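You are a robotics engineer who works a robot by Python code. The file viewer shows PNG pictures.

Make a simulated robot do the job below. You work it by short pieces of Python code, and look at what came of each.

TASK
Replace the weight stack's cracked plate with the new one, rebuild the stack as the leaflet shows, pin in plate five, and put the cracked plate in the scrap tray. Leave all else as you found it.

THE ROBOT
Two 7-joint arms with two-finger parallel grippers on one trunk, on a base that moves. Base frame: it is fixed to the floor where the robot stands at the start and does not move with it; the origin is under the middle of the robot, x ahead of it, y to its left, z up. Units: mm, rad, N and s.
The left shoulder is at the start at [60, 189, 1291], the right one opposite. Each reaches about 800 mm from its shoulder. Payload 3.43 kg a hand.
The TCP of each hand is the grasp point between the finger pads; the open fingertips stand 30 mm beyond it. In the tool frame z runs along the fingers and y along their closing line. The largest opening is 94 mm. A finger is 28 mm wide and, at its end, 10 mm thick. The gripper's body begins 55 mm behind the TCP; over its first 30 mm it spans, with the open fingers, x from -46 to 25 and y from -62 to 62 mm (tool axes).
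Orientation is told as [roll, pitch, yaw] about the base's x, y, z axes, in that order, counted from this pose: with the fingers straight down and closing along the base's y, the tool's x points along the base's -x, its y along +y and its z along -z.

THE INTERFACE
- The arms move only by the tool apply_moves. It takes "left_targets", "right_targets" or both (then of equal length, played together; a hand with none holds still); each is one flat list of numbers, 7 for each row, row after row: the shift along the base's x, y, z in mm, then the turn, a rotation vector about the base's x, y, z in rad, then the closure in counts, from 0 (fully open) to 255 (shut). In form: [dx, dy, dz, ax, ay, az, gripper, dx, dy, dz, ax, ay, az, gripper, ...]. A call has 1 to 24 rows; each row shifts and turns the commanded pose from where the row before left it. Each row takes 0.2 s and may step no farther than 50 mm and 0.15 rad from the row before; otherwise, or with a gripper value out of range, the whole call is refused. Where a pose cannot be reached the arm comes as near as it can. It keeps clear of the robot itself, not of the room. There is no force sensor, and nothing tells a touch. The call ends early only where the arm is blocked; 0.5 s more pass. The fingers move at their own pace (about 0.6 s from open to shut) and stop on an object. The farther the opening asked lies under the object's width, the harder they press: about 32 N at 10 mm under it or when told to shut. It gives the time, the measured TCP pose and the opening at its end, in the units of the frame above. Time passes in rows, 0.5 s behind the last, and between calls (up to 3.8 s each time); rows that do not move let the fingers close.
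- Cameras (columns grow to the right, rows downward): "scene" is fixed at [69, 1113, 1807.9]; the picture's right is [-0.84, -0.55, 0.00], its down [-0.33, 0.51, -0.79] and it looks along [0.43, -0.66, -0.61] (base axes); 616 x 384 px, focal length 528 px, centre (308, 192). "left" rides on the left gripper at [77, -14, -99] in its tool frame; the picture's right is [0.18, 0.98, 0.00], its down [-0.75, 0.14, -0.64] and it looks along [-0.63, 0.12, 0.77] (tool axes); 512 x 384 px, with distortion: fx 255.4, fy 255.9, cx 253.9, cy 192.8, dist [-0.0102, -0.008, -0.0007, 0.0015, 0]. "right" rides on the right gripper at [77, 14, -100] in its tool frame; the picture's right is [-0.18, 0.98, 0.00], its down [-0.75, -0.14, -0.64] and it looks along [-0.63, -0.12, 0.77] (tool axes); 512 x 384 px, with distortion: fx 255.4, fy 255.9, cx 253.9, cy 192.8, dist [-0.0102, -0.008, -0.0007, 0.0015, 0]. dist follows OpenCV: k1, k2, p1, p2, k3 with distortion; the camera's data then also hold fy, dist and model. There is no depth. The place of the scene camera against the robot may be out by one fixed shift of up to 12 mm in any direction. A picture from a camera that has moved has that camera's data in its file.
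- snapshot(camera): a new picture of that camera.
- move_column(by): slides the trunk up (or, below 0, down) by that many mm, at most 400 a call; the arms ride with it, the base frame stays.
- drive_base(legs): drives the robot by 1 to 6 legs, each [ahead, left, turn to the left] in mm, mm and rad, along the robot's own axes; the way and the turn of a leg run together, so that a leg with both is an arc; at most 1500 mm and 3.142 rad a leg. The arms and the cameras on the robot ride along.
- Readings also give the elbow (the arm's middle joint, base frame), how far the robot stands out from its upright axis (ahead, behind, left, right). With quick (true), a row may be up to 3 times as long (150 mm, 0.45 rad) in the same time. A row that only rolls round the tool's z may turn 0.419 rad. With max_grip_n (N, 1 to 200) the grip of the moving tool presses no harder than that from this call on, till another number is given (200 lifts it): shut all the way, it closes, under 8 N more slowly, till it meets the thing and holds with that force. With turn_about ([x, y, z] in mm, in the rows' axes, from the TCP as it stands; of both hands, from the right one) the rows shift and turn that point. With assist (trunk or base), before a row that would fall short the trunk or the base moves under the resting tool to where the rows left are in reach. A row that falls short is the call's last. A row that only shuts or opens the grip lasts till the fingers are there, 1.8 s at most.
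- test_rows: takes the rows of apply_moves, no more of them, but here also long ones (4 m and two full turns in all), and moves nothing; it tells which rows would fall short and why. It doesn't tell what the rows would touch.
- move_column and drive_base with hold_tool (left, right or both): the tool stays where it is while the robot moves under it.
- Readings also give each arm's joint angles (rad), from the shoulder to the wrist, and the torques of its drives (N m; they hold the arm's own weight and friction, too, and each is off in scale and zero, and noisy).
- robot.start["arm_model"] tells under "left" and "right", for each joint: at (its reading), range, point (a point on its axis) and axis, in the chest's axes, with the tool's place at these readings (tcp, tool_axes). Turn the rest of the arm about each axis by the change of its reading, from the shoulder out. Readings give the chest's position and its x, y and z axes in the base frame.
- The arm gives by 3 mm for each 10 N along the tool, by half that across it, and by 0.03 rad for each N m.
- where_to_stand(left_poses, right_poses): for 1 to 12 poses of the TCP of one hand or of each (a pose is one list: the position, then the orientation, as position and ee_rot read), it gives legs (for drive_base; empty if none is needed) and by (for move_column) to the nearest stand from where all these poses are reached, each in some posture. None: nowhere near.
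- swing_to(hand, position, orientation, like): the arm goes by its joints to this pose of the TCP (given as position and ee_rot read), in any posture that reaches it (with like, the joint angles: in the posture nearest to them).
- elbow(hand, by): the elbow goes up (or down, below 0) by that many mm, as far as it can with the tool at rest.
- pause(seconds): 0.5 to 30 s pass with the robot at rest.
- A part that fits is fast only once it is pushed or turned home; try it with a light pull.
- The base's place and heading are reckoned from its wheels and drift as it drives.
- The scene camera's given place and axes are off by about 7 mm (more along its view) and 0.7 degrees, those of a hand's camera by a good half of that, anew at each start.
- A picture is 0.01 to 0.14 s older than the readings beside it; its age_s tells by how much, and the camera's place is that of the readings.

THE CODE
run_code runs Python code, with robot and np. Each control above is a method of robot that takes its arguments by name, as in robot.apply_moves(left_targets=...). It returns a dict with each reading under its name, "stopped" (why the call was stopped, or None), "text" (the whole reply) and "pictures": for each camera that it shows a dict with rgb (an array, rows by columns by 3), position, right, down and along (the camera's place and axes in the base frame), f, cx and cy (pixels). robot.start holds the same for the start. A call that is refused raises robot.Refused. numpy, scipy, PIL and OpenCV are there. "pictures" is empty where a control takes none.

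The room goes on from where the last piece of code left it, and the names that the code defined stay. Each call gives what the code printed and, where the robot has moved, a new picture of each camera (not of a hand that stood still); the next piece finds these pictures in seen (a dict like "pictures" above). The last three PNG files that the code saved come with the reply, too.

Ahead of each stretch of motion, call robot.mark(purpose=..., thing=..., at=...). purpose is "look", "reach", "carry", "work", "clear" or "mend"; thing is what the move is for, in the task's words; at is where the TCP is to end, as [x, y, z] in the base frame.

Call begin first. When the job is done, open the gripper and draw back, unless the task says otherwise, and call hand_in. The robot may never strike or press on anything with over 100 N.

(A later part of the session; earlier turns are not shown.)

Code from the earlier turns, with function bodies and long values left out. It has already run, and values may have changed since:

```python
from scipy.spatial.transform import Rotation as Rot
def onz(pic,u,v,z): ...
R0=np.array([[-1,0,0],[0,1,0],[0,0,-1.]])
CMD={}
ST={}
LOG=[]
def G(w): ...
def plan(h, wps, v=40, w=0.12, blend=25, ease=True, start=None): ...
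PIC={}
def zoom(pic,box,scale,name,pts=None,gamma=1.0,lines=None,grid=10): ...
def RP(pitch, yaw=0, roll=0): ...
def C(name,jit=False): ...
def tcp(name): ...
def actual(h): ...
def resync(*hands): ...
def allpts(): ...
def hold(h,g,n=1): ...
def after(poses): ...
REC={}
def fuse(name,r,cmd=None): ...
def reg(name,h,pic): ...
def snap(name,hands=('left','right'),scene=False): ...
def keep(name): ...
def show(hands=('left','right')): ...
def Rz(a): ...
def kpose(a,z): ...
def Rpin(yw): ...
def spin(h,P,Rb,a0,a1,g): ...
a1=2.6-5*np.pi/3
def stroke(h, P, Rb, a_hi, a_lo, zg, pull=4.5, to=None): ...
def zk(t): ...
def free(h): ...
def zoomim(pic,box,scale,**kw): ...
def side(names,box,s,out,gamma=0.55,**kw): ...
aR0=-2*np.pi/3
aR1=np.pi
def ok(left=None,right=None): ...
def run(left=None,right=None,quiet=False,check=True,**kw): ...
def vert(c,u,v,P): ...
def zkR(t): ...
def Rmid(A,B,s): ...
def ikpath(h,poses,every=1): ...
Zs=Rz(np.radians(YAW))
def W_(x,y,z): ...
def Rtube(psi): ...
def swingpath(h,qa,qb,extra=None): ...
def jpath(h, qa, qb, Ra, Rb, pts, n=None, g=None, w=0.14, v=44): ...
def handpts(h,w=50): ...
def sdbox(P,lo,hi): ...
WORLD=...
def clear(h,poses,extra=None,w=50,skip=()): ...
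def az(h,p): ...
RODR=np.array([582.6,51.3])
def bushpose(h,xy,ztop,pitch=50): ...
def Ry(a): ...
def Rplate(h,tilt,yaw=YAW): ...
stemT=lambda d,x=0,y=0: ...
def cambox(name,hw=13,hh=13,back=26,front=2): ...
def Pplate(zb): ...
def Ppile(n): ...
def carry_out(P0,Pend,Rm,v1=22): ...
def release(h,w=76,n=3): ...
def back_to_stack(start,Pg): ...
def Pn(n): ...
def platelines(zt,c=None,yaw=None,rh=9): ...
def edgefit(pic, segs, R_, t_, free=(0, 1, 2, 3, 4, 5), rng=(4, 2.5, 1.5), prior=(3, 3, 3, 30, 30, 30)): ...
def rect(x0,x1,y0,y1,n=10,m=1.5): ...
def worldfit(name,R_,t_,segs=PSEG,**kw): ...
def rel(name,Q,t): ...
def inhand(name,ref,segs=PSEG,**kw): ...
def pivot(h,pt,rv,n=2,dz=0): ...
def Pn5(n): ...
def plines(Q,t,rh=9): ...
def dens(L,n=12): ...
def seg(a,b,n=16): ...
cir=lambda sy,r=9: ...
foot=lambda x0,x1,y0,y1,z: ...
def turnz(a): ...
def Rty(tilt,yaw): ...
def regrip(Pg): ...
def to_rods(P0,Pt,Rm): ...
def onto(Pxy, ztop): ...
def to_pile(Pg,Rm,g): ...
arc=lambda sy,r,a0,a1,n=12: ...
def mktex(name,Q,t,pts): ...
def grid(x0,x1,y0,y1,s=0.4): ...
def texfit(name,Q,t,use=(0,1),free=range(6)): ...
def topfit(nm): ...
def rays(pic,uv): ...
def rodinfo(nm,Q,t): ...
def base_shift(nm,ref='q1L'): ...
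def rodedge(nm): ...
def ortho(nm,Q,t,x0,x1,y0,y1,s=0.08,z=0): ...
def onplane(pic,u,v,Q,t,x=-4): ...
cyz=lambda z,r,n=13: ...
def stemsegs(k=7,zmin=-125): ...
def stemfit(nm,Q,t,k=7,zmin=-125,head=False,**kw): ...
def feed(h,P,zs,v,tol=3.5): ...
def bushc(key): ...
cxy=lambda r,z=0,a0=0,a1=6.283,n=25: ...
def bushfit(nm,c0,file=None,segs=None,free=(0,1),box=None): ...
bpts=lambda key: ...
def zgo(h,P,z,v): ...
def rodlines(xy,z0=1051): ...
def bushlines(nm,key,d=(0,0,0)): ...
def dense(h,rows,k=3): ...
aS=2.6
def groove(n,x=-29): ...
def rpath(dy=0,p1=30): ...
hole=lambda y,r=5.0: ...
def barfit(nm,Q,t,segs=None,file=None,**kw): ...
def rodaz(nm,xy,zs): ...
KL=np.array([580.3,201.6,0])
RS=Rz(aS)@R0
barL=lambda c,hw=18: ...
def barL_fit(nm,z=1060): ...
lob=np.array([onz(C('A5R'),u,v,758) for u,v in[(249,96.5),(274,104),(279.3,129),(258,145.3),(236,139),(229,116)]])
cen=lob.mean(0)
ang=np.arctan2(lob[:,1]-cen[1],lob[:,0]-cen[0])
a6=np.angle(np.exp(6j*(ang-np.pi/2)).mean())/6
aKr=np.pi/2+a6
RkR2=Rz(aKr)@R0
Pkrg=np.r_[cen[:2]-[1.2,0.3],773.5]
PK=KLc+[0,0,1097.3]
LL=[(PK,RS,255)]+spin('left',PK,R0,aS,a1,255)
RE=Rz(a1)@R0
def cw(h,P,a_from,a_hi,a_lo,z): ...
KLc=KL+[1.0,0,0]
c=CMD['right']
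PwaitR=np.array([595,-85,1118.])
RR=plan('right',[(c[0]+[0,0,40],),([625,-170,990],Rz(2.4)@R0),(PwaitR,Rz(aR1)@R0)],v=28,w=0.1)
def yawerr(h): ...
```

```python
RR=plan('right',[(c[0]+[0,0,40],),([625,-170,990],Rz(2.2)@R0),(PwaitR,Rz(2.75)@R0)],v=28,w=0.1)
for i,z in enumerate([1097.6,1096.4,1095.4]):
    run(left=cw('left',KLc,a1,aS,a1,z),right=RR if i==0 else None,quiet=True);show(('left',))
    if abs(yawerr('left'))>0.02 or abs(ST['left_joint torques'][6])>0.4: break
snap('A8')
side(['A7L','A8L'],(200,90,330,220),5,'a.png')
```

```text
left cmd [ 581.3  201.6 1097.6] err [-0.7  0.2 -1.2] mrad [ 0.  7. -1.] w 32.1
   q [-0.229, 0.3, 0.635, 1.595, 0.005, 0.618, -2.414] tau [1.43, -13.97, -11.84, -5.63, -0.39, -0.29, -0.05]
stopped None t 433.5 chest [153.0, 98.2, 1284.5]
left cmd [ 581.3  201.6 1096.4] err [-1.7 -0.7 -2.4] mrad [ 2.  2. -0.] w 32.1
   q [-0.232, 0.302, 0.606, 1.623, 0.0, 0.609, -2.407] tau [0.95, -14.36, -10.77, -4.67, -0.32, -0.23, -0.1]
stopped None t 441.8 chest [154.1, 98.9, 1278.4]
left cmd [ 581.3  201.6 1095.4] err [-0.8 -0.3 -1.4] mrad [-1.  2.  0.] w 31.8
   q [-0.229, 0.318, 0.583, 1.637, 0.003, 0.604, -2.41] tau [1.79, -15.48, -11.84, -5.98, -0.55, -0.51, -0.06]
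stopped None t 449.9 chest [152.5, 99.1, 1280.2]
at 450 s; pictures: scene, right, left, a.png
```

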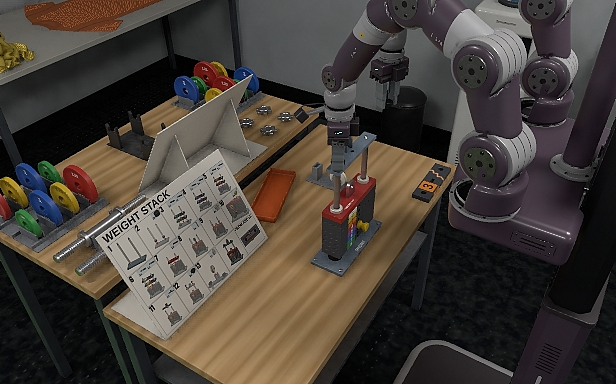

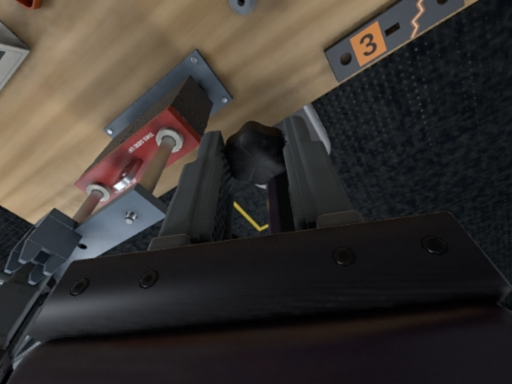

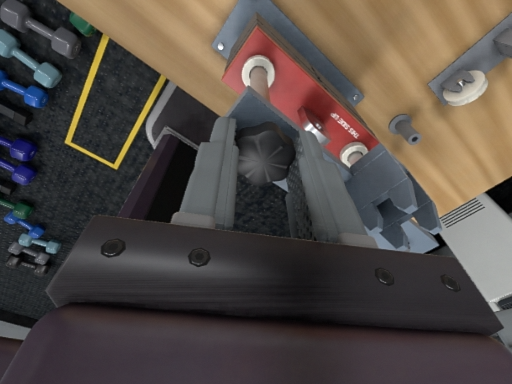

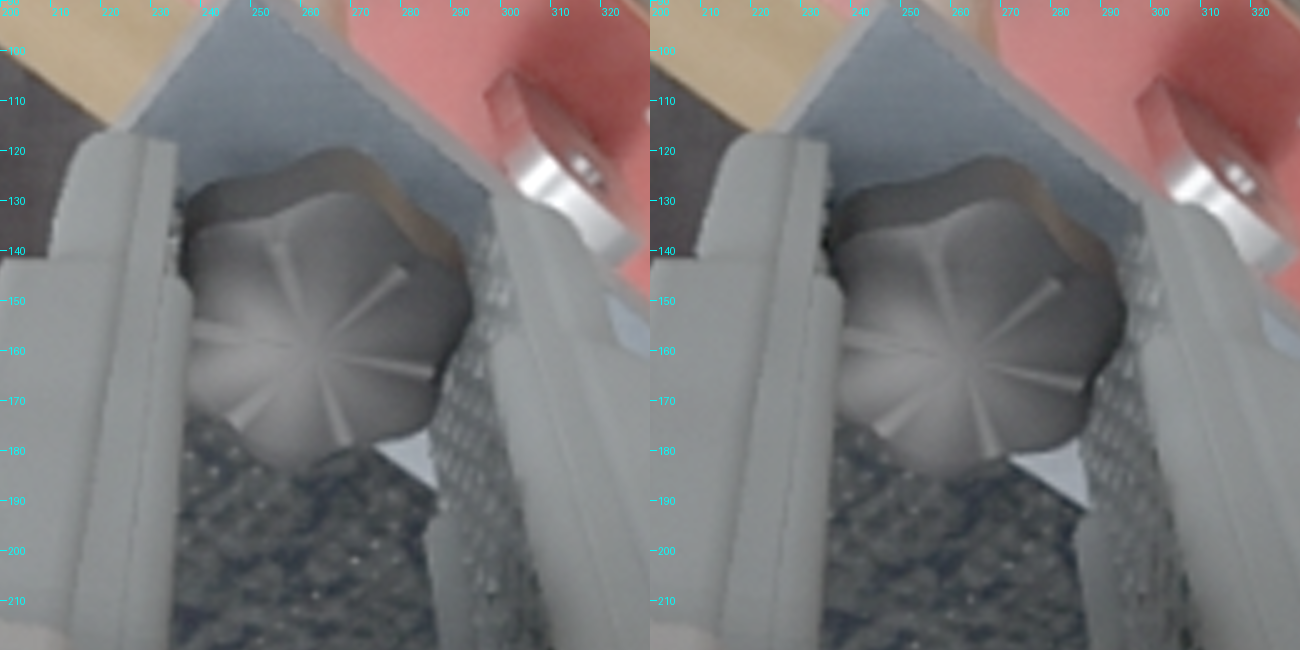

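```python
def j7(h): return ST[h+'_joint torques'][6]
def creep(h,P,a,a_end,step=0.6,lim=0.35):
    while a>a_end+1e-6:
        b=max(a_end,a-step)
        run(**{h:[(P,Rz((a+b)/2)@R0,255),(P,Rz(b)@R0,255)]},quiet=True,check=False);a=b
        print('a',round(a,2),'yawerr',round(1000*yawerr(h)),'tau7',j7(h),'w',ST[h+'_grip_width'],'z',actual(h)[0][2].round(1))
        if abs(j7(h))>lim or abs(yawerr(h))>0.025: break
    return a
KLc=KL+[0.6,0.2,0];zL=1094.4
run(left=cw('left',KLc,a1,aS,0.2,zL));print(1000*yawerr('left'))
aL=0.2
if abs(j7('left'))<0.35: aL=creep('left',np.r_[KLc[:2],zL-0.5],aL,a1)
```

```text
left cmd [ 580.9  201.8 1094.4] err [-0.3 -0.2 -0.6] mrad [ 1. -4. -4.] w 31.9
   q [-0.23, 0.319, 0.572, 1.651, -0.002, 0.592, 0.426] tau [1.56, -13.18, -9.19, -3.9, -0.28, -0.06, -0.05]
stopped None t 456.7 chest [152.5, 98.2, 1280.1]
-3.785009837806614
a -0.4 yawerr -2 tau7 -0.06 w 31.9 z 1093.4
a -1.0 yawerr 3 tau7 -0.03 w 31.9 z 1092.7
a -1.6 yawerr 4 tau7 -0.16 w 31.9 z 1093.4
a -2.2 yawerr 9 tau7 -0.27 w 31.9 z 1093.1
a -2.64 yawerr 13 tau7 -0.38 w 31.9 z 1092.9
at 461 s; pictures: scene
```

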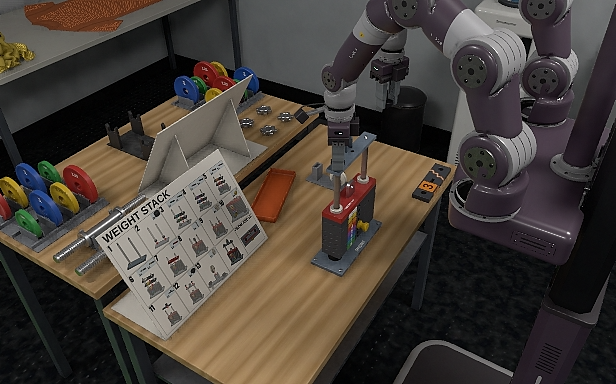

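```python
for i,r in enumerate(LOG):
    try:
        if r['clock']<130:
            for h in('left','right'):
                p=r[h+'_position']
                if abs(p[0]-581)<6 and 1085<p[2]<1110 and (abs(p[1]-201)<6 or abs(p[1]-51)<6):
                    print(i,r['clock'],h,p,round(r[h+'_ee_rot'][2],3),'J7',r[h+'_joint angles'][6],'tau7',r[h+'_joint torques'][6],'w',r[h+'_grip_width'])
    except Exception as e: print(i,e)
```

```text
4 14.8 left [578.4, 202.8, 1094.1] 0.024 J7 0.255 tau7 0.0 w 55.6
5 16.9 left [576.7, 201.7, 1094.3] 0.023 J7 0.251 tau7 0.05 w 31.8
6 18.5 left [578.2, 200.4, 1095.1] 0.317 J7 0.543 tau7 0.06 w 31.8
7 21.4 left [584.2, 198.6, 1095.3] 2.62 J7 2.855 tau7 -0.04 w 31.8
8 22.3 left [584.4, 198.5, 1095.3] 2.621 J7 2.862 tau7 0.0 w 31.8
9 27.5 left [581.9, 202.2, 1094.1] -2.616 J7 -2.388 tau7 0.01 w 31.8
10 29.5 left [580.1, 201.2, 1093.9] 0.022 J7 0.241 tau7 0.04 w 31.8
11 31.7 left [581.2, 200.4, 1096.2] 2.622 J7 2.854 tau7 0.03 w 31.8
12 36.6 left [580.4, 201.5, 1096.1] -2.615 J7 -2.384 tau7 -0.1 w 31.8
13 38.8 left [580.0, 202.4, 1096.9] 0.029 J7 0.251 tau7 0.0 w 31.8
14 41.3 left [580.3, 199.9, 1097.4] 2.626 J7 2.861 tau7 0.04 w 31.8
15 46.1 left [580.9, 201.2, 1096.7] -2.61 J7 -2.393 tau7 0.03 w 31.8
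16 49.8 left [581.6, 200.2, 1098.1] 2.63 J7 2.854 tau7 0.01 w 31.8
17 54.5 left [582.2, 201.5, 1096.6] -2.616 J7 -2.395 tau7 0.03 w 32.2
18 58.0 left [581.6, 199.9, 1097.2] 2.629 J7 2.854 tau7 0.05 w 32.2
19 62.7 left [582.1, 202.4, 1097.9] -2.617 J7 -2.382 tau7 -0.03 w 32.2
20 66.4 left [580.3, 202.8, 1103.5] 2.625 J7 2.854 tau7 0.0 w 32.2
22 77.5 right [582.6, 51.1, 1095.4] -2.079 J7 2.449 tau7 -0.06 w 50.1
23 79.9 right [582.7, 51.2, 1095.6] -1.576 J7 1.951 tau7 -0.04 w 32.4
24 83.2 right [583.4, 50.3, 1096.2] -3.123 J7 -2.787 tau7 -0.05 w 32.4
25 87.8 right [582.6, 51.3, 1094.2] -2.08 J7 2.442 tau7 0.04 w 32.4
26 91.4 right [584.0, 51.1, 1096.5] -3.124 J7 -2.796 tau7 -0.1 w 32.4
27 96.1 right [582.0, 52.0, 1095.4] -2.078 J7 2.442 tau7 0.0 w 32.4
28 99.7 right [583.8, 51.7, 1096.8] -3.122 J7 -2.791 tau7 -0.1 w 32.4
29 104.4 right [583.3, 52.2, 1096.7] -2.078 J7 2.443 tau7 -0.11 w 32.4
30 108.0 right [583.2, 51.8, 1097.8] -3.124 J7 -2.8 tau7 0.02 w 32.4
31 112.7 right [583.7, 51.2, 1097.7] -2.079 J7 2.44 tau7 -0.01 w 32.4
32 116.4 right [582.9, 51.8, 1102.8] -3.122 J7 -2.793 tau7 -0.02 w 32.4
at 461 s; pictures: none, as the robot has not moved
```

```python
PKL=np.r_[KLc[:2],zL-0.7]
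aL=creep('left',PKL,a1,a1-0.35,lim=0.8)
snap('A9',hands=('left',))
c=CMD['left']
r0=[(c[0],Rz(aL+0.015)@R0,G(50))]*2
LL=r0+plan('left',[(c[0]+[0,0,45],),([530,370,1160],Rz(aL+0.9)@R0)],v=34,w=0.14,blend=25,start=after(r0))
KR=np.array([582.3,51.6,0]);cr=CMD['right']
RR=[tuple(cr)]*6+plan('right',[(KR+[0,-12,1116],Rz(aR1-0.03)@R0),(KR+[0,0,1106],Rz(aR1)@R0)],v=22,blend=10)
clear('left',LL,w=50);clear('right',RR,w=33);print(len(LL),len(RR))
robot.mark(purpose='carry',thing='right knob',at=[582.4,51.5,1093.5])
run(left=LL,right=RR);snap('B0',scene=True)
zoom(C('B0R'),(0,10,322,190),4.5,'a.png',lines=[np.array([W_(x,y,1060) for y in np.linspace(-100,60,30)]) for x in(-18,18)]+[np.array([W_(x,-100,1060) for x in np.linspace(-18,18,10)]),cxy(4)+np.r_[RODR[:2],1066]],gamma=0.6,grid=20)
```

```text
a -2.99 yawerr 13 tau7 -0.44 w 31.9 z 1092.7
clearance {'rodL': (17.3, 1), 'bar': (-4.3, 1), 'fork': (14.8, 1)}
clearance {'bar': (8.0, 14), 'rodR': (13.3, 14), 'fork': (19.9, 14)}
11 14
left cmd [ 530.  370. 1160.] err [ 0.8 -0.  -0.3] mrad [-2.  5. -4.] w 50.1
   q [0.25, 0.063, 0.538, 1.843, -0.002, 0.7, -2.339] tau [0.42, -9.67, -8.36, -3.92, -0.01, 0.06, -0.03]
right cmd [ 582.3   51.6 1106. ] err [ 0.2 -2.2  0.4] mrad [ 1.  6. -2.] w 32.1
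   q [-0.358, 0.346, 0.545, 1.578, 0.005, 0.675, -2.786] tau [0.15, -13.78, -10.0, -4.95, -0.02, 0.0, 0.04]
stopped None t 465.7 chest [153.0, 99.3, 1279.8]
at 466 s; pictures: scene, right, left, a.png
```

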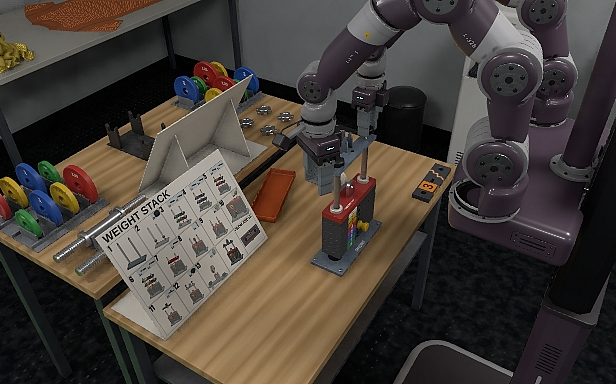

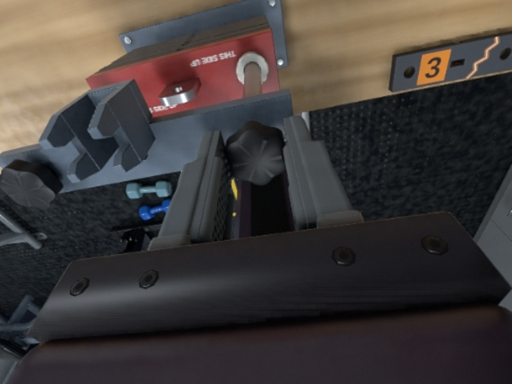

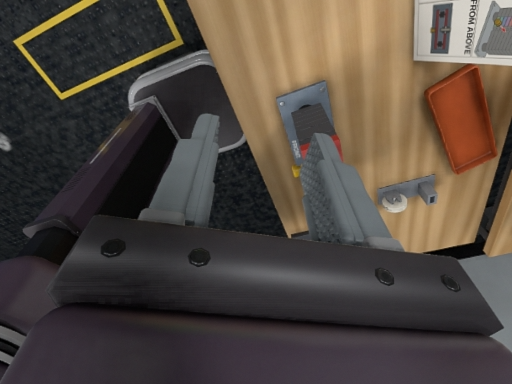

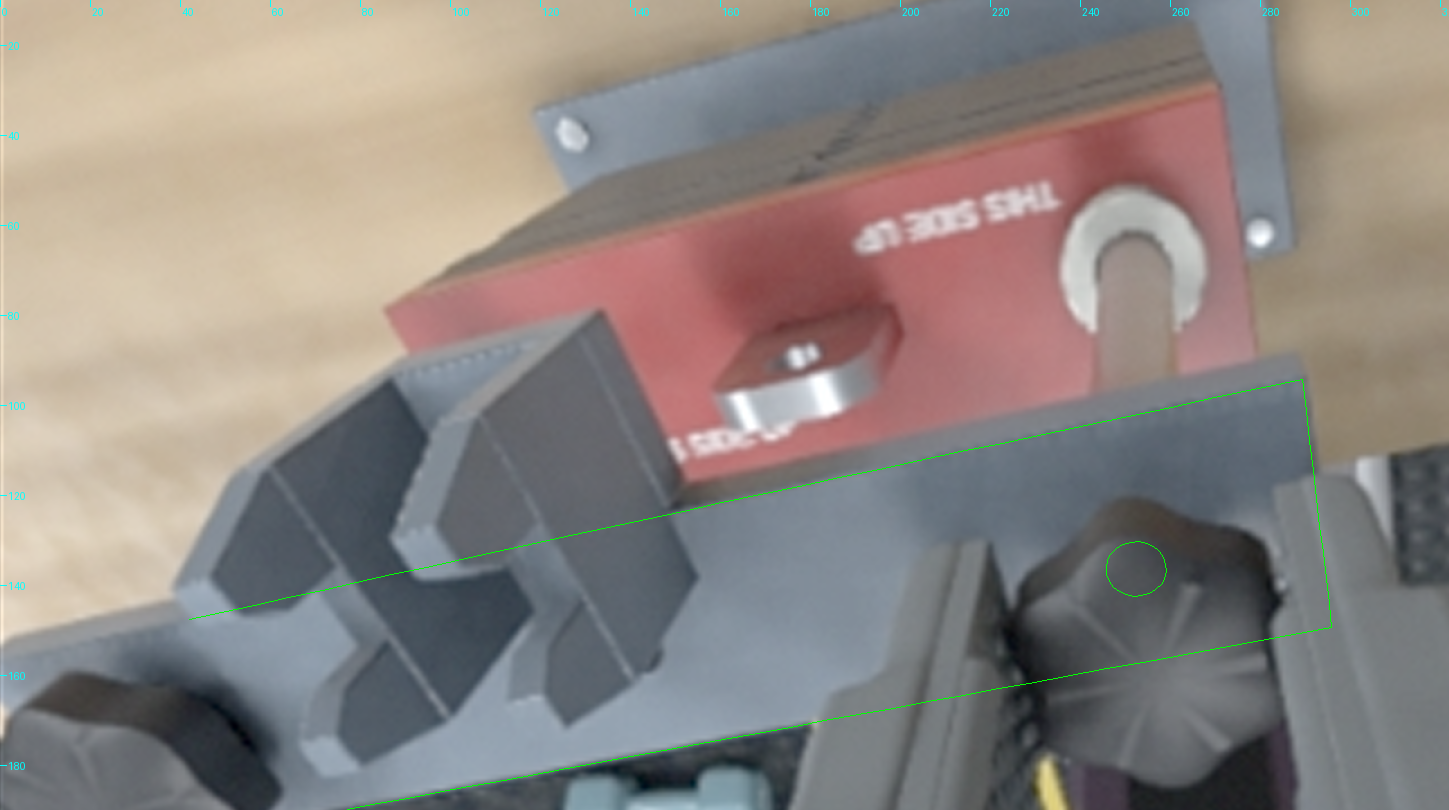

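```python
RSr=Rz(aR1)@R0;KRc=KR+[-0.4,0.9,0]
run(right=[(KRc+[0,0,1104.5],RSr,255),(KRc+[0,0,1102.5],RSr,255)]);snap('B1',hands=('right',))
def barR_fit(nm):
    S=[seg([-18,0,0],[-18,45,0],14),seg([-18,-55,0],[-18,-15,0],14),seg([18,-95,0],[18,-25,0],20),seg([4,-100,0],[16,-100,0],6)]
    Q,t,rms,n=edgefit(C(nm),S,Zs,W_(0,0,1060),free=(0,1,2),rng=(3,1.5));print(nm,'bar seems at',t.round(2),rms,n)
barR_fit('B0R');barR_fit('B1R')
side(['k8R','k9R','B1R'],(190,90,320,220),4,'a.png')
```

```text
right cmd [ 581.9   52.5 1102.5] err [-0.4 -0.6  0.6] mrad [ 1.  5. -1.] w 32.1
   q [-0.363, 0.353, 0.548, 1.574, 0.005, 0.67, -2.779] tau [0.22, -14.22, -9.8, -4.66, 0.07, -0.18, -0.02]
stopped None t 466.3 chest [153.0, 99.4, 1279.8]
B0R bar seems at [ 581.98  125.82 1060.77] 0.19 41
B1R bar seems at [ 581.32  126.33 1061.19] 0.34 39
at 466 s; pictures: scene, right, a.png
```

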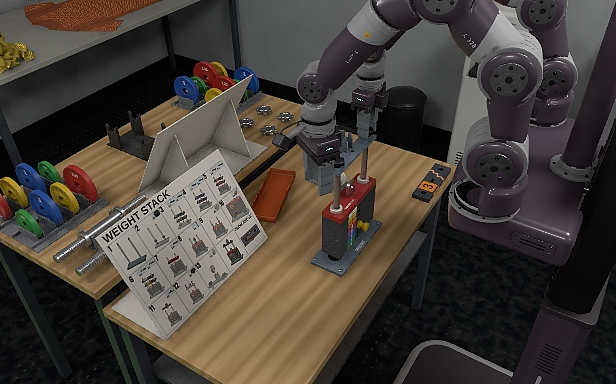

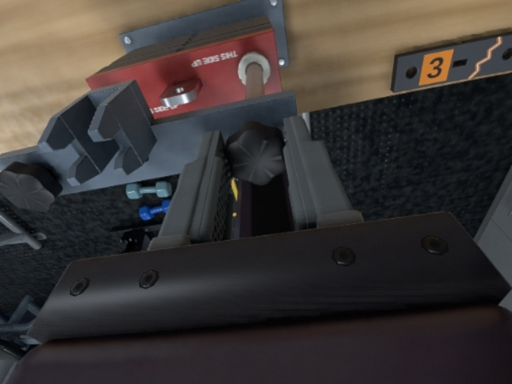

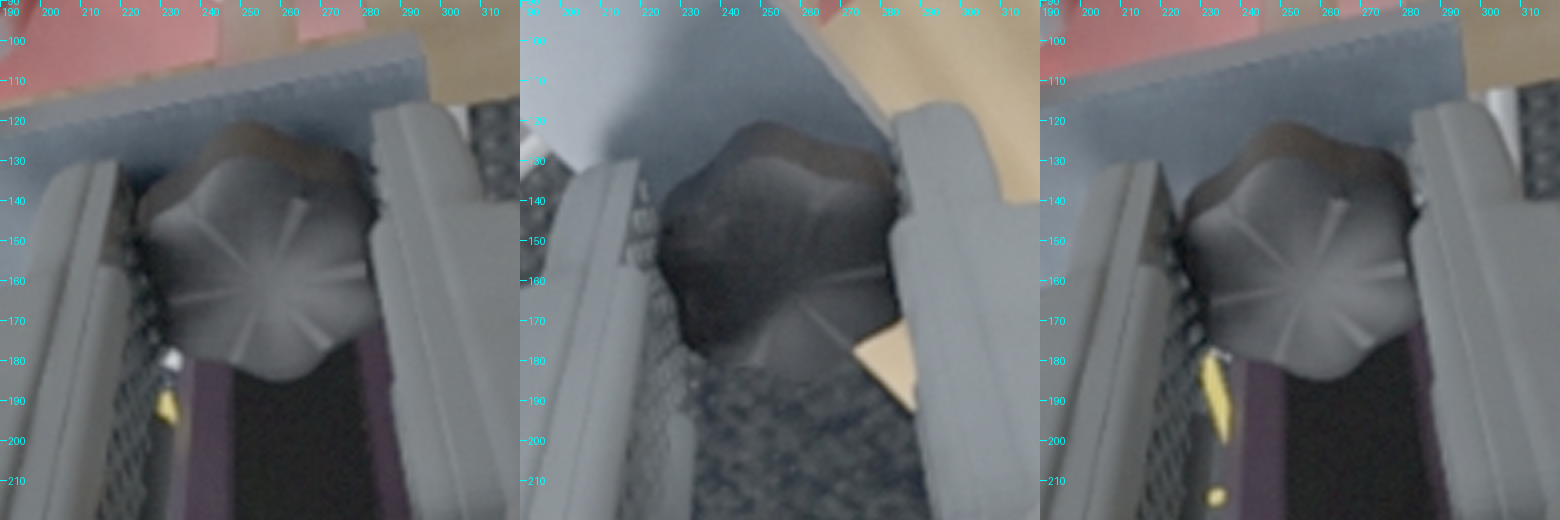

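```python
KRc=KRc+[0.5,-0.4,0];PK=KRc+[0,0,1097.3]
run(right=[(KRc+[0,0,1100.5],RSr,255),(KRc+[0,0,1098.7],RSr,255),(PK,RSr,255)])
z0=actual('right')[0][2]
robot.mark(purpose='work',thing='right knob',at=[582.4,51.5,1093.5])
if z0<1101:
    run(right=spin('right',PK,R0,aR1,aR0,255))
    run(right=[(PK+[0,0,4.5],Rz(aR0)@R0,255)])
snap('B2',hands=('right',))
```

```text
right cmd [ 582.4   52.1 1097.3] err [ 1.5 -0.6  2.3] mrad [ 1.  7. -1.] w 32.1
   q [-0.361, 0.363, 0.55, 1.569, 0.005, 0.663, -2.782] tau [-0.92, -11.47, -7.69, -2.76, 0.26, 0.04, 0.05]
stopped None t 467.1 chest [153.1, 99.2, 1279.9]
right cmd [ 582.4   52.1 1097.3] err [ 0.5 -0.3  1.5] mrad [0. 1. 1.] w 32.1
   q [-0.365, 0.363, 0.548, 1.578, 0.0, 0.653, 2.461] tau [-0.2, -11.88, -8.71, -3.45, 0.4, 0.74, 0.01]
stopped None t 470.6 chest [153.4, 99.0, 1279.8]
right cmd [ 582.4   52.1 1101.8] err [ 0.5 -0.3 -3.1] mrad [-0.  1. -1.] w 32.1
   q [-0.365, 0.358, 0.548, 1.583, -0.002, 0.651, 2.463] tau [-0.46, -16.83, -11.13, -4.91, 0.15, 0.7, 0.06]
stopped None t 471.0 chest [156.1, 99.7, 1280.7]
at 471 s; pictures: scene, right
```

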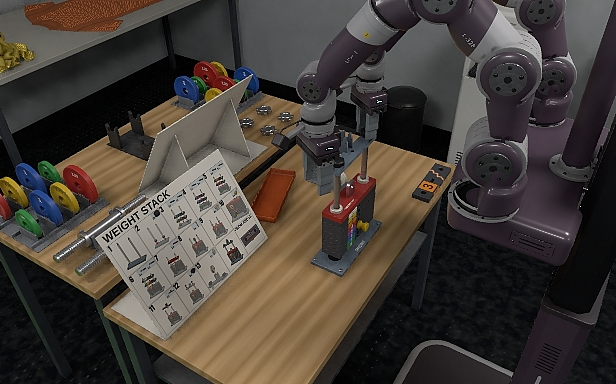

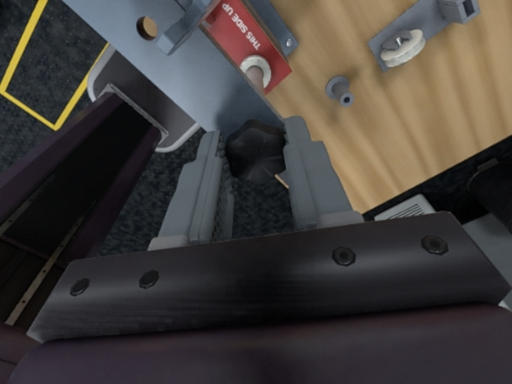

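```python
KRc=KR+[0.1,0.1,0];stop=False
for i,z in enumerate([1097.8,1096.6,1095.5]):
    run(right=cw('right',KRc,aR0,aR1,aR0,z),quiet=True);show(('right',))
    if abs(yawerr('right'))>0.02 or abs(j7('right'))>0.3: stop=True;break
if not stop:
    zR=1094.4
    run(right=cw('right',KRc,aR0,aR1,0.0,zR));aRr=0.0
    if abs(j7('right'))<0.35: aRr=creep('right',np.r_[KRc[:2],zR-0.5],aRr,aR0-0.45,step=0.7,lim=0.4)
snap('B3',hands=('right',))
```

```text
right cmd [ 582.4   51.7 1097.8] err [ 1.1 -0.3  0.1] mrad [ 0.  0. -4.] w 32.4
   q [-0.363, 0.365, 0.543, 1.588, -0.002, 0.644, 2.463] tau [-0.4, -14.93, -9.57, -3.46, 0.22, 0.86, 0.02]
stopped None t 479.2 chest [154.7, 99.6, 1279.9]
right cmd [ 582.4   51.7 1096.6] err [ 0.4 -1.3 -0.5] mrad [-2.  1. -2.] w 32.0
   q [-0.363, 0.372, 0.538, 1.587, -0.002, 0.644, 2.463] tau [-0.5, -14.83, -10.61, -5.2, 0.33, 0.2, 0.08]
stopped None t 487.4 chest [154.1, 98.6, 1280.7]
right cmd [ 582.4   51.7 1095.5] err [ 0.4 -0.3  0.6] mrad [-1. -0.  1.] w 32.2
   q [-0.363, 0.379, 0.532, 1.588, -0.002, 0.641, 2.461] tau [-0.65, -13.8, -10.66, -5.86, 0.24, -0.4, 0.03]
stopped None t 495.5 chest [154.1, 98.3, 1281.0]
right cmd [ 582.4   51.7 1094.4] err [ 0.3 -0.1  0.7] mrad [ 4. -1. -0.] w 32.4
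   q [-0.361, 0.379, 0.529, 1.597, 0.005, 0.632, 0.358] tau [0.27, -15.0, -10.28, -4.7, 0.09, 0.59, -0.07]
stopped None t 502.7 chest [153.8, 99.0, 1280.1]
a -0.7 yawerr 4 tau7 0.1 w 32.4 z 1094.8
a -1.4 yawerr 2 tau7 0.29 w 32.4 z 1093.8
a -2.1 yawerr 11 tau7 0.53 w 32.4 z 1094.5
at 505 s; pictures: scene, right
```

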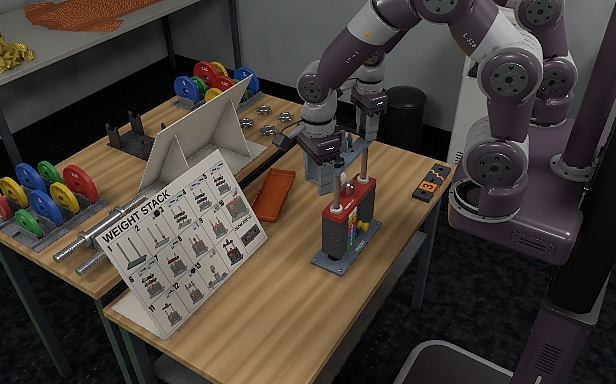

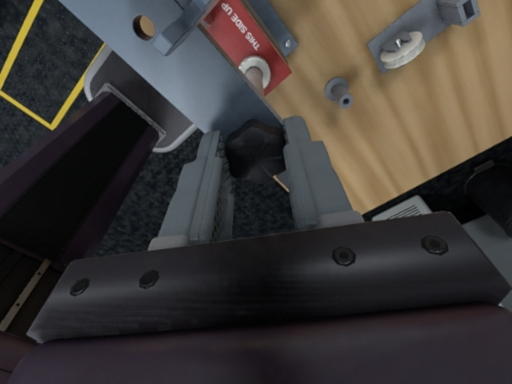

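```python
c=CMD['right'];Pps,Rps=REC['pulStand'][:2];Ppb,Rpb=REC['pulBar'][:2]
r0=[(c[0],Rz(aRr+0.012)@R0,G(50))]*2
RR=r0+plan('right',[(c[0]+[0,0,45],),([640,-50,1125],Rz(-1.35)@R0),([705,-92,960],RP(10,-15)),(Pps-15*Rps[:,2]+[0,0,35],Rps,G(44))],v=34,w=0.14,blend=25,start=after(r0))
WORLD['knobR']=([564,33,1060],[601,70,1079]);WORLD['knobL']=([562,183,1060],[599,220,1079])
ikpath('right',RR,3);clear('right',dense('right',RR)[12:],w=50)
robot.mark(purpose='reach',thing='pulley',at=Pps.tolist())
run(right=RR);snap('B4',hands=('right',),scene=True)
print([k for k in PIC if k.startswith('p')]);print(Rpb.round(3))
```

```text
1 [ 582.   52. 1094.] [-0.37  0.39  0.53  1.59 -0.    0.63  2.45] 0.0 cam [ 638.  120. 1202.]
4 [ 585.   47. 1134.] [-0.35  0.32  0.48  1.6  -0.    0.74  2.43] 0.0 cam [ 639.  117. 1243.]
7 [ 615.   -6. 1131.] [-0.21  0.38  0.47  1.54 -0.    0.76  1.88] 0.0 cam [ 638.   80. 1240.]
10 [ 645.  -53. 1113.] [-0.09  0.47  0.45  1.46 -0.02  0.75  1.37] 0.0 cam [ 632.   36. 1221.]
13 [ 668.  -68. 1053.] [-0.07  0.62  0.49  1.38 -0.08  0.6   1.01] 0.0 cam [ 616.   12. 1155.]
16 [692. -84. 993.] [-0.04  0.79  0.5   1.27 -0.13  0.45  0.63] 0.0 cam [ 608.  -25. 1088.]
19 [715. -94. 917.] [-0.    1.03  0.49  1.12 -0.09  0.29  0.21] 0.0 cam [ 609.  -66. 1004.]
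clearance {'rodR': (37.6, 6), 'bar': (34.5, 8), 'knobR': (24.5, 7), 'pulley': (33.3, 51)}
right cmd [725.3 -95.6 872.6] err [ 1.5  1.6 -0.2] mrad [-4. -2.  3.] w 43.4
   q [0.012, 1.176, 0.469, 1.011, 0.01, 0.22, -0.035] tau [0.1, -18.77, -9.89, -4.48, 0.02, -0.45, 0.05]
stopped None t 510.5 chest [154.4, 99.4, 1280.5]
['p1S', 'p1R', 'p1L', 'p2S', 'p2R', 'p2L', 'p0S', 'p0L', 'p0R', 'p3S', 'p3R', 'p3L', 'pulGR', 'p4S', 'p4R', 'p4L', 'p5S', 'p5R', 'p5L', 'p6S', 'p6R', 'p6L', 'p7S', 'p7R', 'p7L', 'p8S', 'p8R', 'p8L', 'p9S', 'p9R', 'p9L', 'pin0R', 'pinGR', 'pin1R', 'pin2R', 'pin2S']
[[-0.97 -0.02  0.26]
 [-0.02  1.    0.01]
 [-0.26  0.   -0.97]]
at 511 s; pictures: scene, right
```

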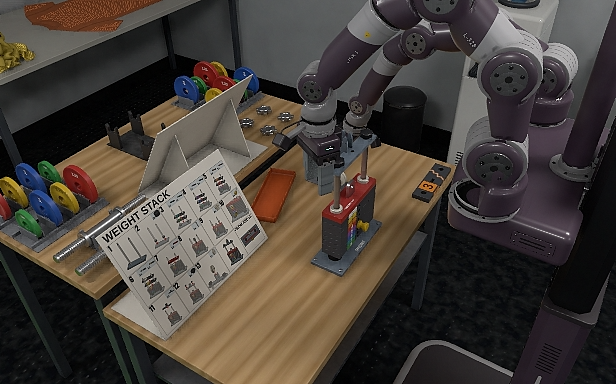

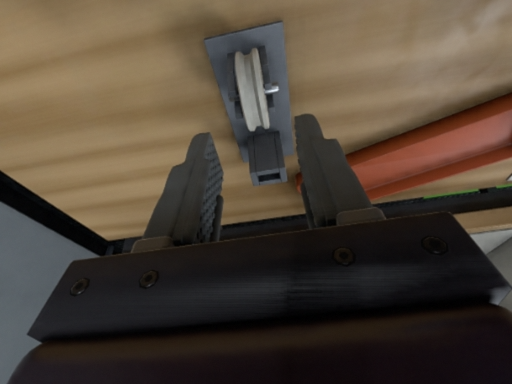

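```python
for k in('pulGR','p4R','p5R','p6R','p7R','p8R','p9R'):
    try: print(k,tcp(k)[0].round(1),tcp(k)[1][:,2].round(2))
    except Exception as e: print(k,e)
side(['pulGR','p4R','p5R','p6R'],(200,30,310,210),3.5,'a.png')
side(['p7R','p8R','p9R','B4R'],(200,30,310,210),3.5,'b.png')
```

```text
pulGR [ 590.5  127.8 1137.4] [ 0.26  0.01 -0.97]
p4R [ 591.4  127.6 1188.3] [ 0.26  0.01 -0.97]
p5R [725.5 -90.6 896.2] [ 0.26 -0.   -0.97]
p6R [726.5 -97.1 860.9] [ 0.25  0.   -0.97]
p7R [729.5 -95.4 822.7] [ 0.26  0.   -0.97]
p8R [649.3 -98.8 924.5] [ 0.42  0.   -0.91]
p9R [ 582.7   51.2 1095. ] [ 0. -0. -1.]
at 511 s; pictures: a.png, b.png
```

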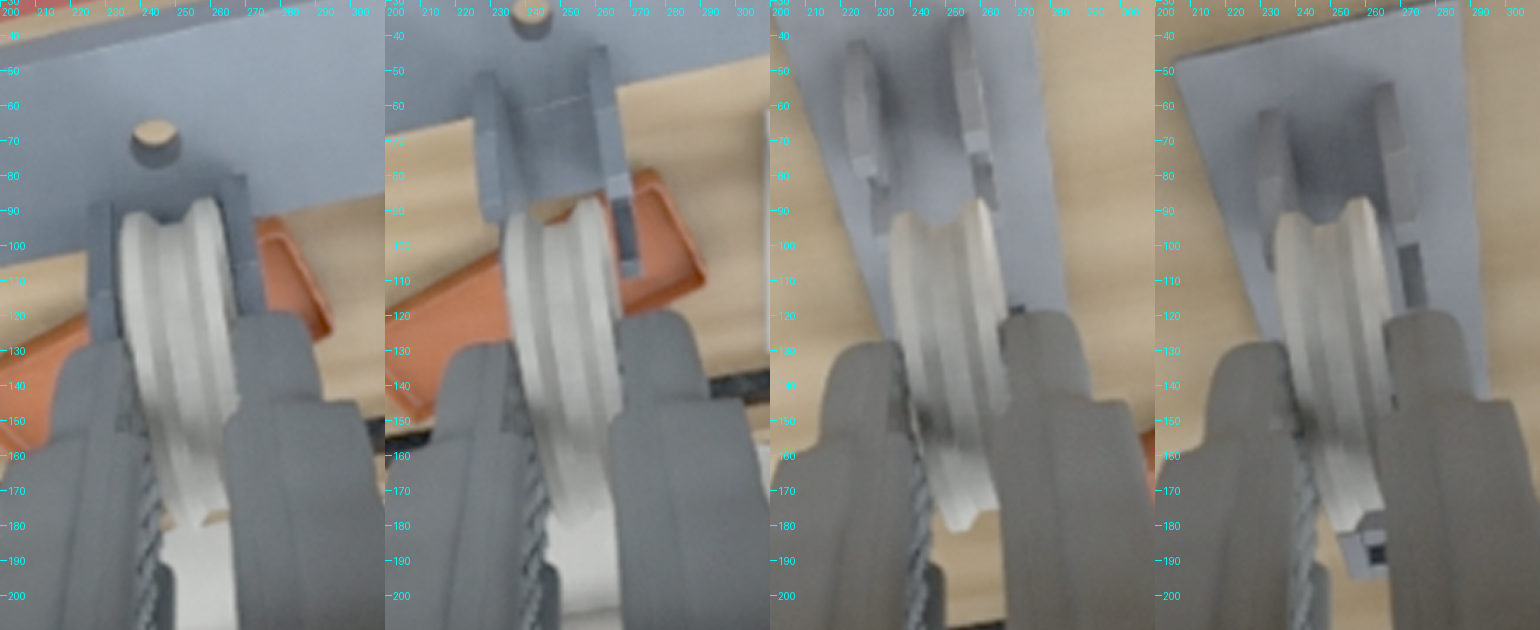

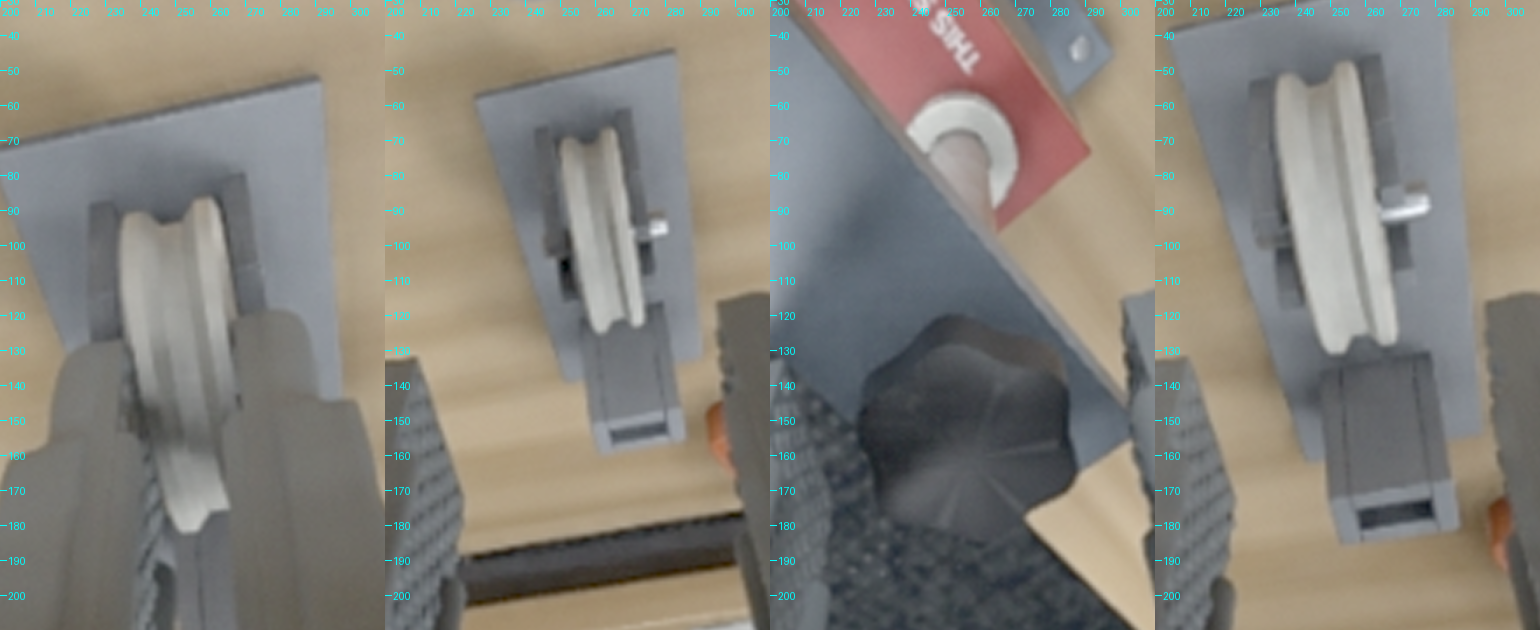

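```python
Pg=Pps+[-0.6,-0.4,-0.2]
r=plan('right',[(Pg+[-1,0,12],)],v=14,ease=False);r+=plan('right',[(Pg,)],v=6,ease=False,start=after(r));r+=[(Pg,Rps,255)]*3
run(right=r);snap('B5',hands=('right',))
side(['p7R','B5R'],(200,30,310,210),5,'a.png')
```

```text
right cmd [728.6 -96.  822.9] err [-0.1 -1.   0.9] mrad [-4.  0.  4.] w 15.1
   q [0.014, 1.395, 0.407, 0.846, 0.012, 0.23, -0.037] tau [0.23, -19.43, -9.51, -4.44, 0.08, -0.49, -0.02]
stopped None t 513.0 chest [153.7, 99.6, 1286.6]
at 513 s; pictures: scene, right, a.png
```

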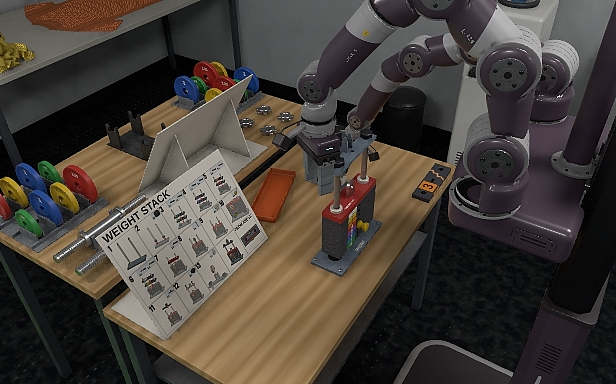

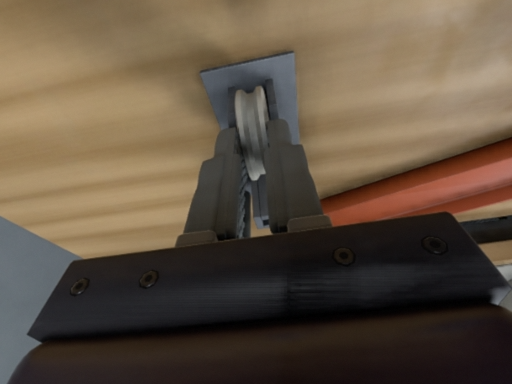

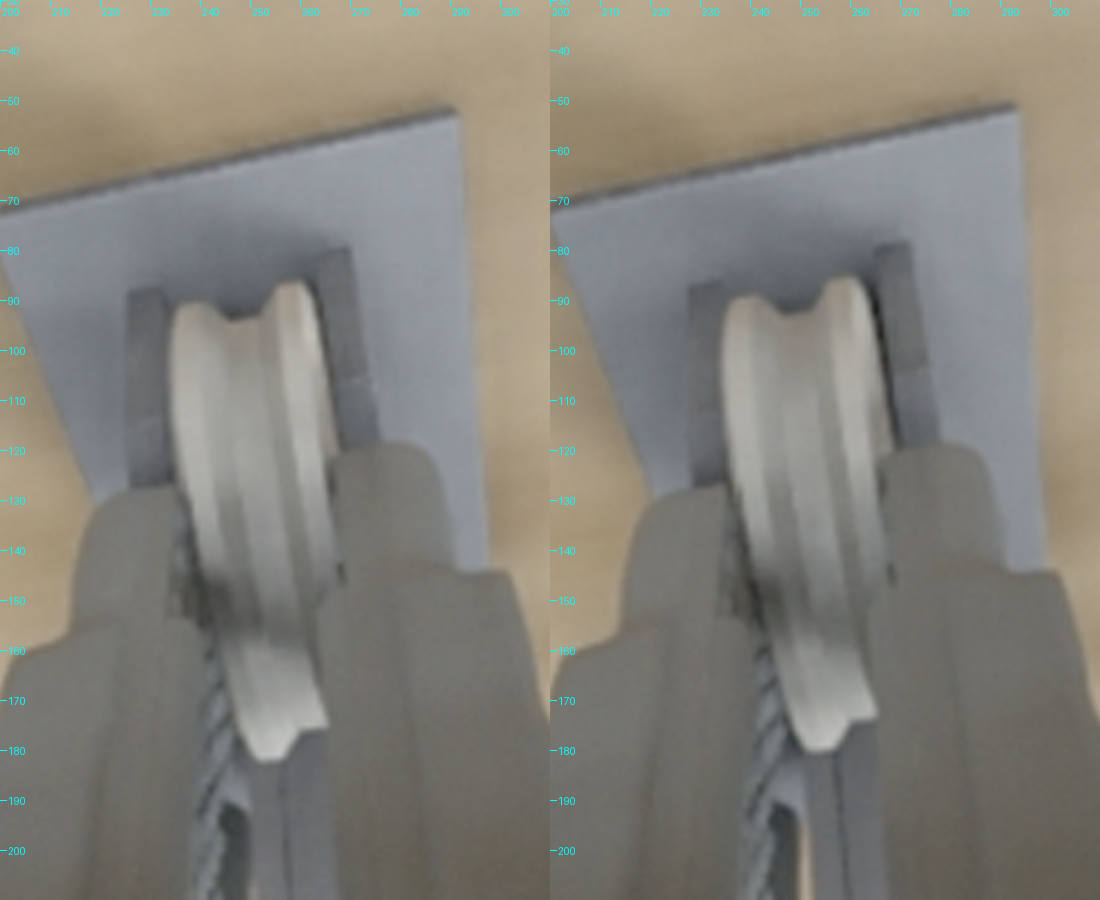

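```python
r=plan('right',[(Pg+[0,0,30],)],v=12,ease=False)
r+=plan('right',[(Pg+[0,0,110],),([690,-50,1160],),([610,105,1202],Rpb),(Ppb+[-0.6,0.2,51],Rpb)],v=38,blend=40,start=after(r))
pulpts=np.array([[28*np.cos(a),y,45+28*np.sin(a)] for a in np.linspace(0,6.28,13) for y in(-18,0,18)])
clear('right',dense('right',r)[12:],extra=pulpts,w=15,skip=('pulley',))
robot.mark(purpose='carry',thing='pulley',at=Ppb.tolist())
run(right=r);snap('B6',hands=('right',),scene=True)
side(['p4R','B6R'],(200,10,310,190),5,'a.png')
```

```text
clearance {'fork': (11.7, 42)}
right cmd [ 591.2  127.3 1188.3] err [ 0.4 -0.6  1.4] mrad [-5.  3.  1.] w 15.1
   q [-0.583, 0.234, 0.459, 1.606, -0.239, 0.637, 0.742] tau [0.74, -12.92, -10.45, -5.95, -0.02, -0.51, -0.02]
stopped None t 517.0 chest [152.4, 100.3, 1288.7]
at 517 s; pictures: scene, right, a.png
```

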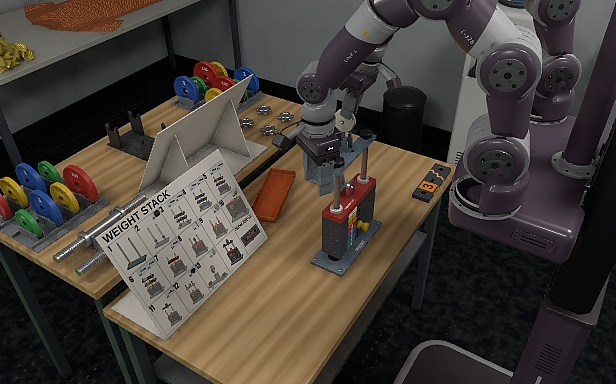

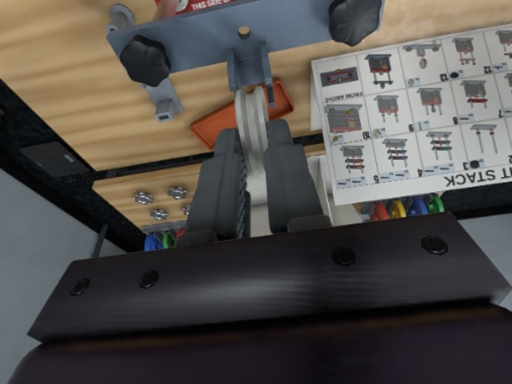

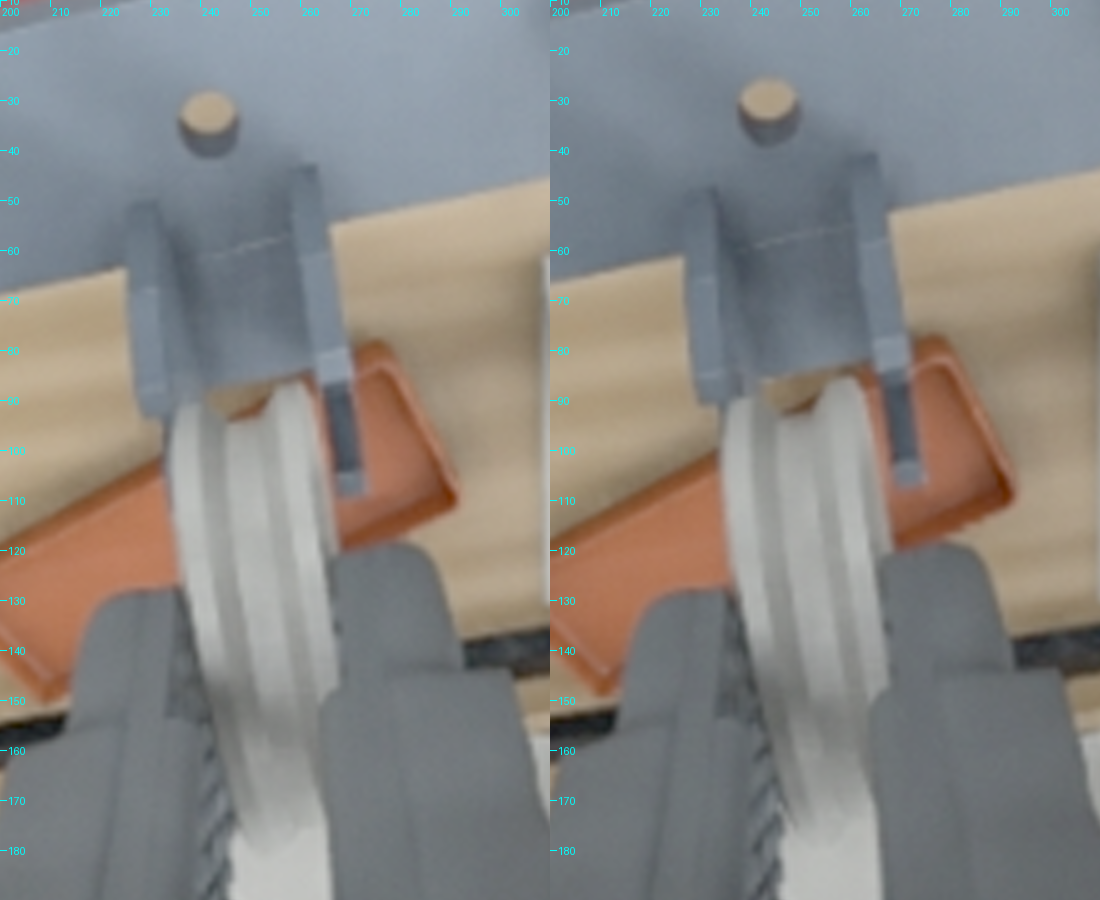

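```python
Pq=Ppb+[-0.8,0.8,0]
run(right=[(Pq+[0,0,46],Rpb,255)]+plan('right',[(Pq+[0,0,22],)],v=5,ease=False,start=[Pq+[0,0,46],Rpb,255]));snap('B7',hands=('right',))
side(['pulGR','B7R'],(200,30,310,190),5,'a.png')
```

```text
right cmd [ 591.   127.9 1159.3] err [-1.5 -0.9 16.9] mrad [  5. -26.  -1.] w 15.1
   q [-0.588, 0.243, 0.49, 1.613, -0.281, 0.569, 0.792] tau [-0.53, 5.18, 1.45, 2.78, 0.62, -0.18, -0.1]
stopped None t 518.7 chest [148.2, 98.8, 1288.6]
at 519 s; pictures: scene, right, left, a.png
```

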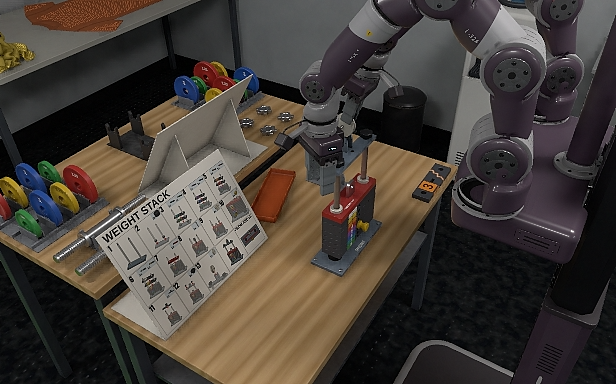

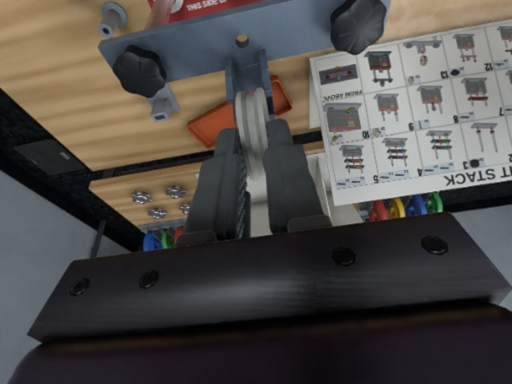

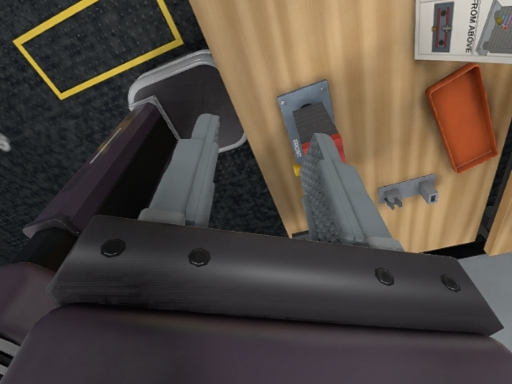

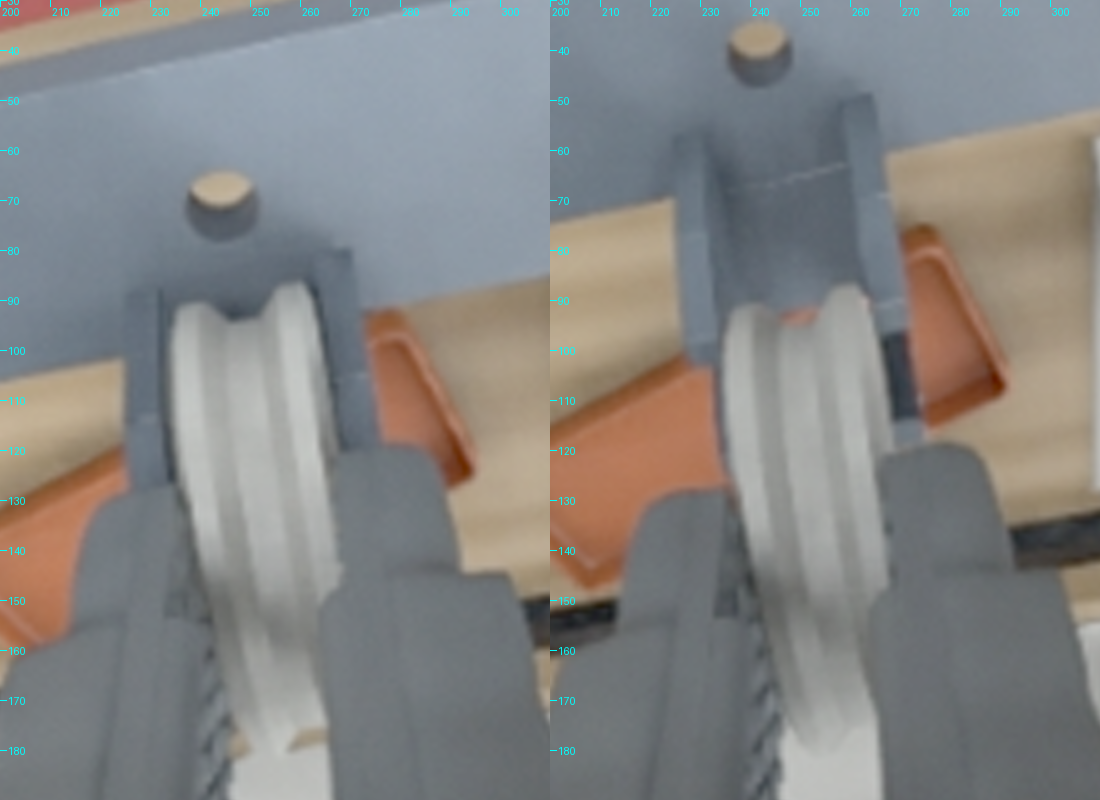

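```python
robot.mark(purpose='mend',thing='pulley',at=(Pq+[0,0,44]).tolist())
run(right=[(Pq+[0,0,36],Rpb,255),(Pq+[0,0,43],Rpb,255)]);snap('B8',scene=True)
side(['p4R','B7R','B8R'],(215,40,285,190),7,'a.png')
zoom(C('B8S'),(325,95,375,155),14,'b.png',gamma=0.7)
```

```text
right cmd [ 591.   127.9 1180.3] err [-0.1 -0.1 -0.7] mrad [-3.  2.  1.] w 15.1
   q [-0.586, 0.244, 0.471, 1.606, -0.248, 0.614, 0.756] tau [0.0, -13.54, -10.07, -5.86, -0.09, -0.5, 0.04]
stopped None t 519.6 chest [153.1, 100.9, 1286.5]
at 520 s; pictures: scene, right, left, a.png, b.png
```

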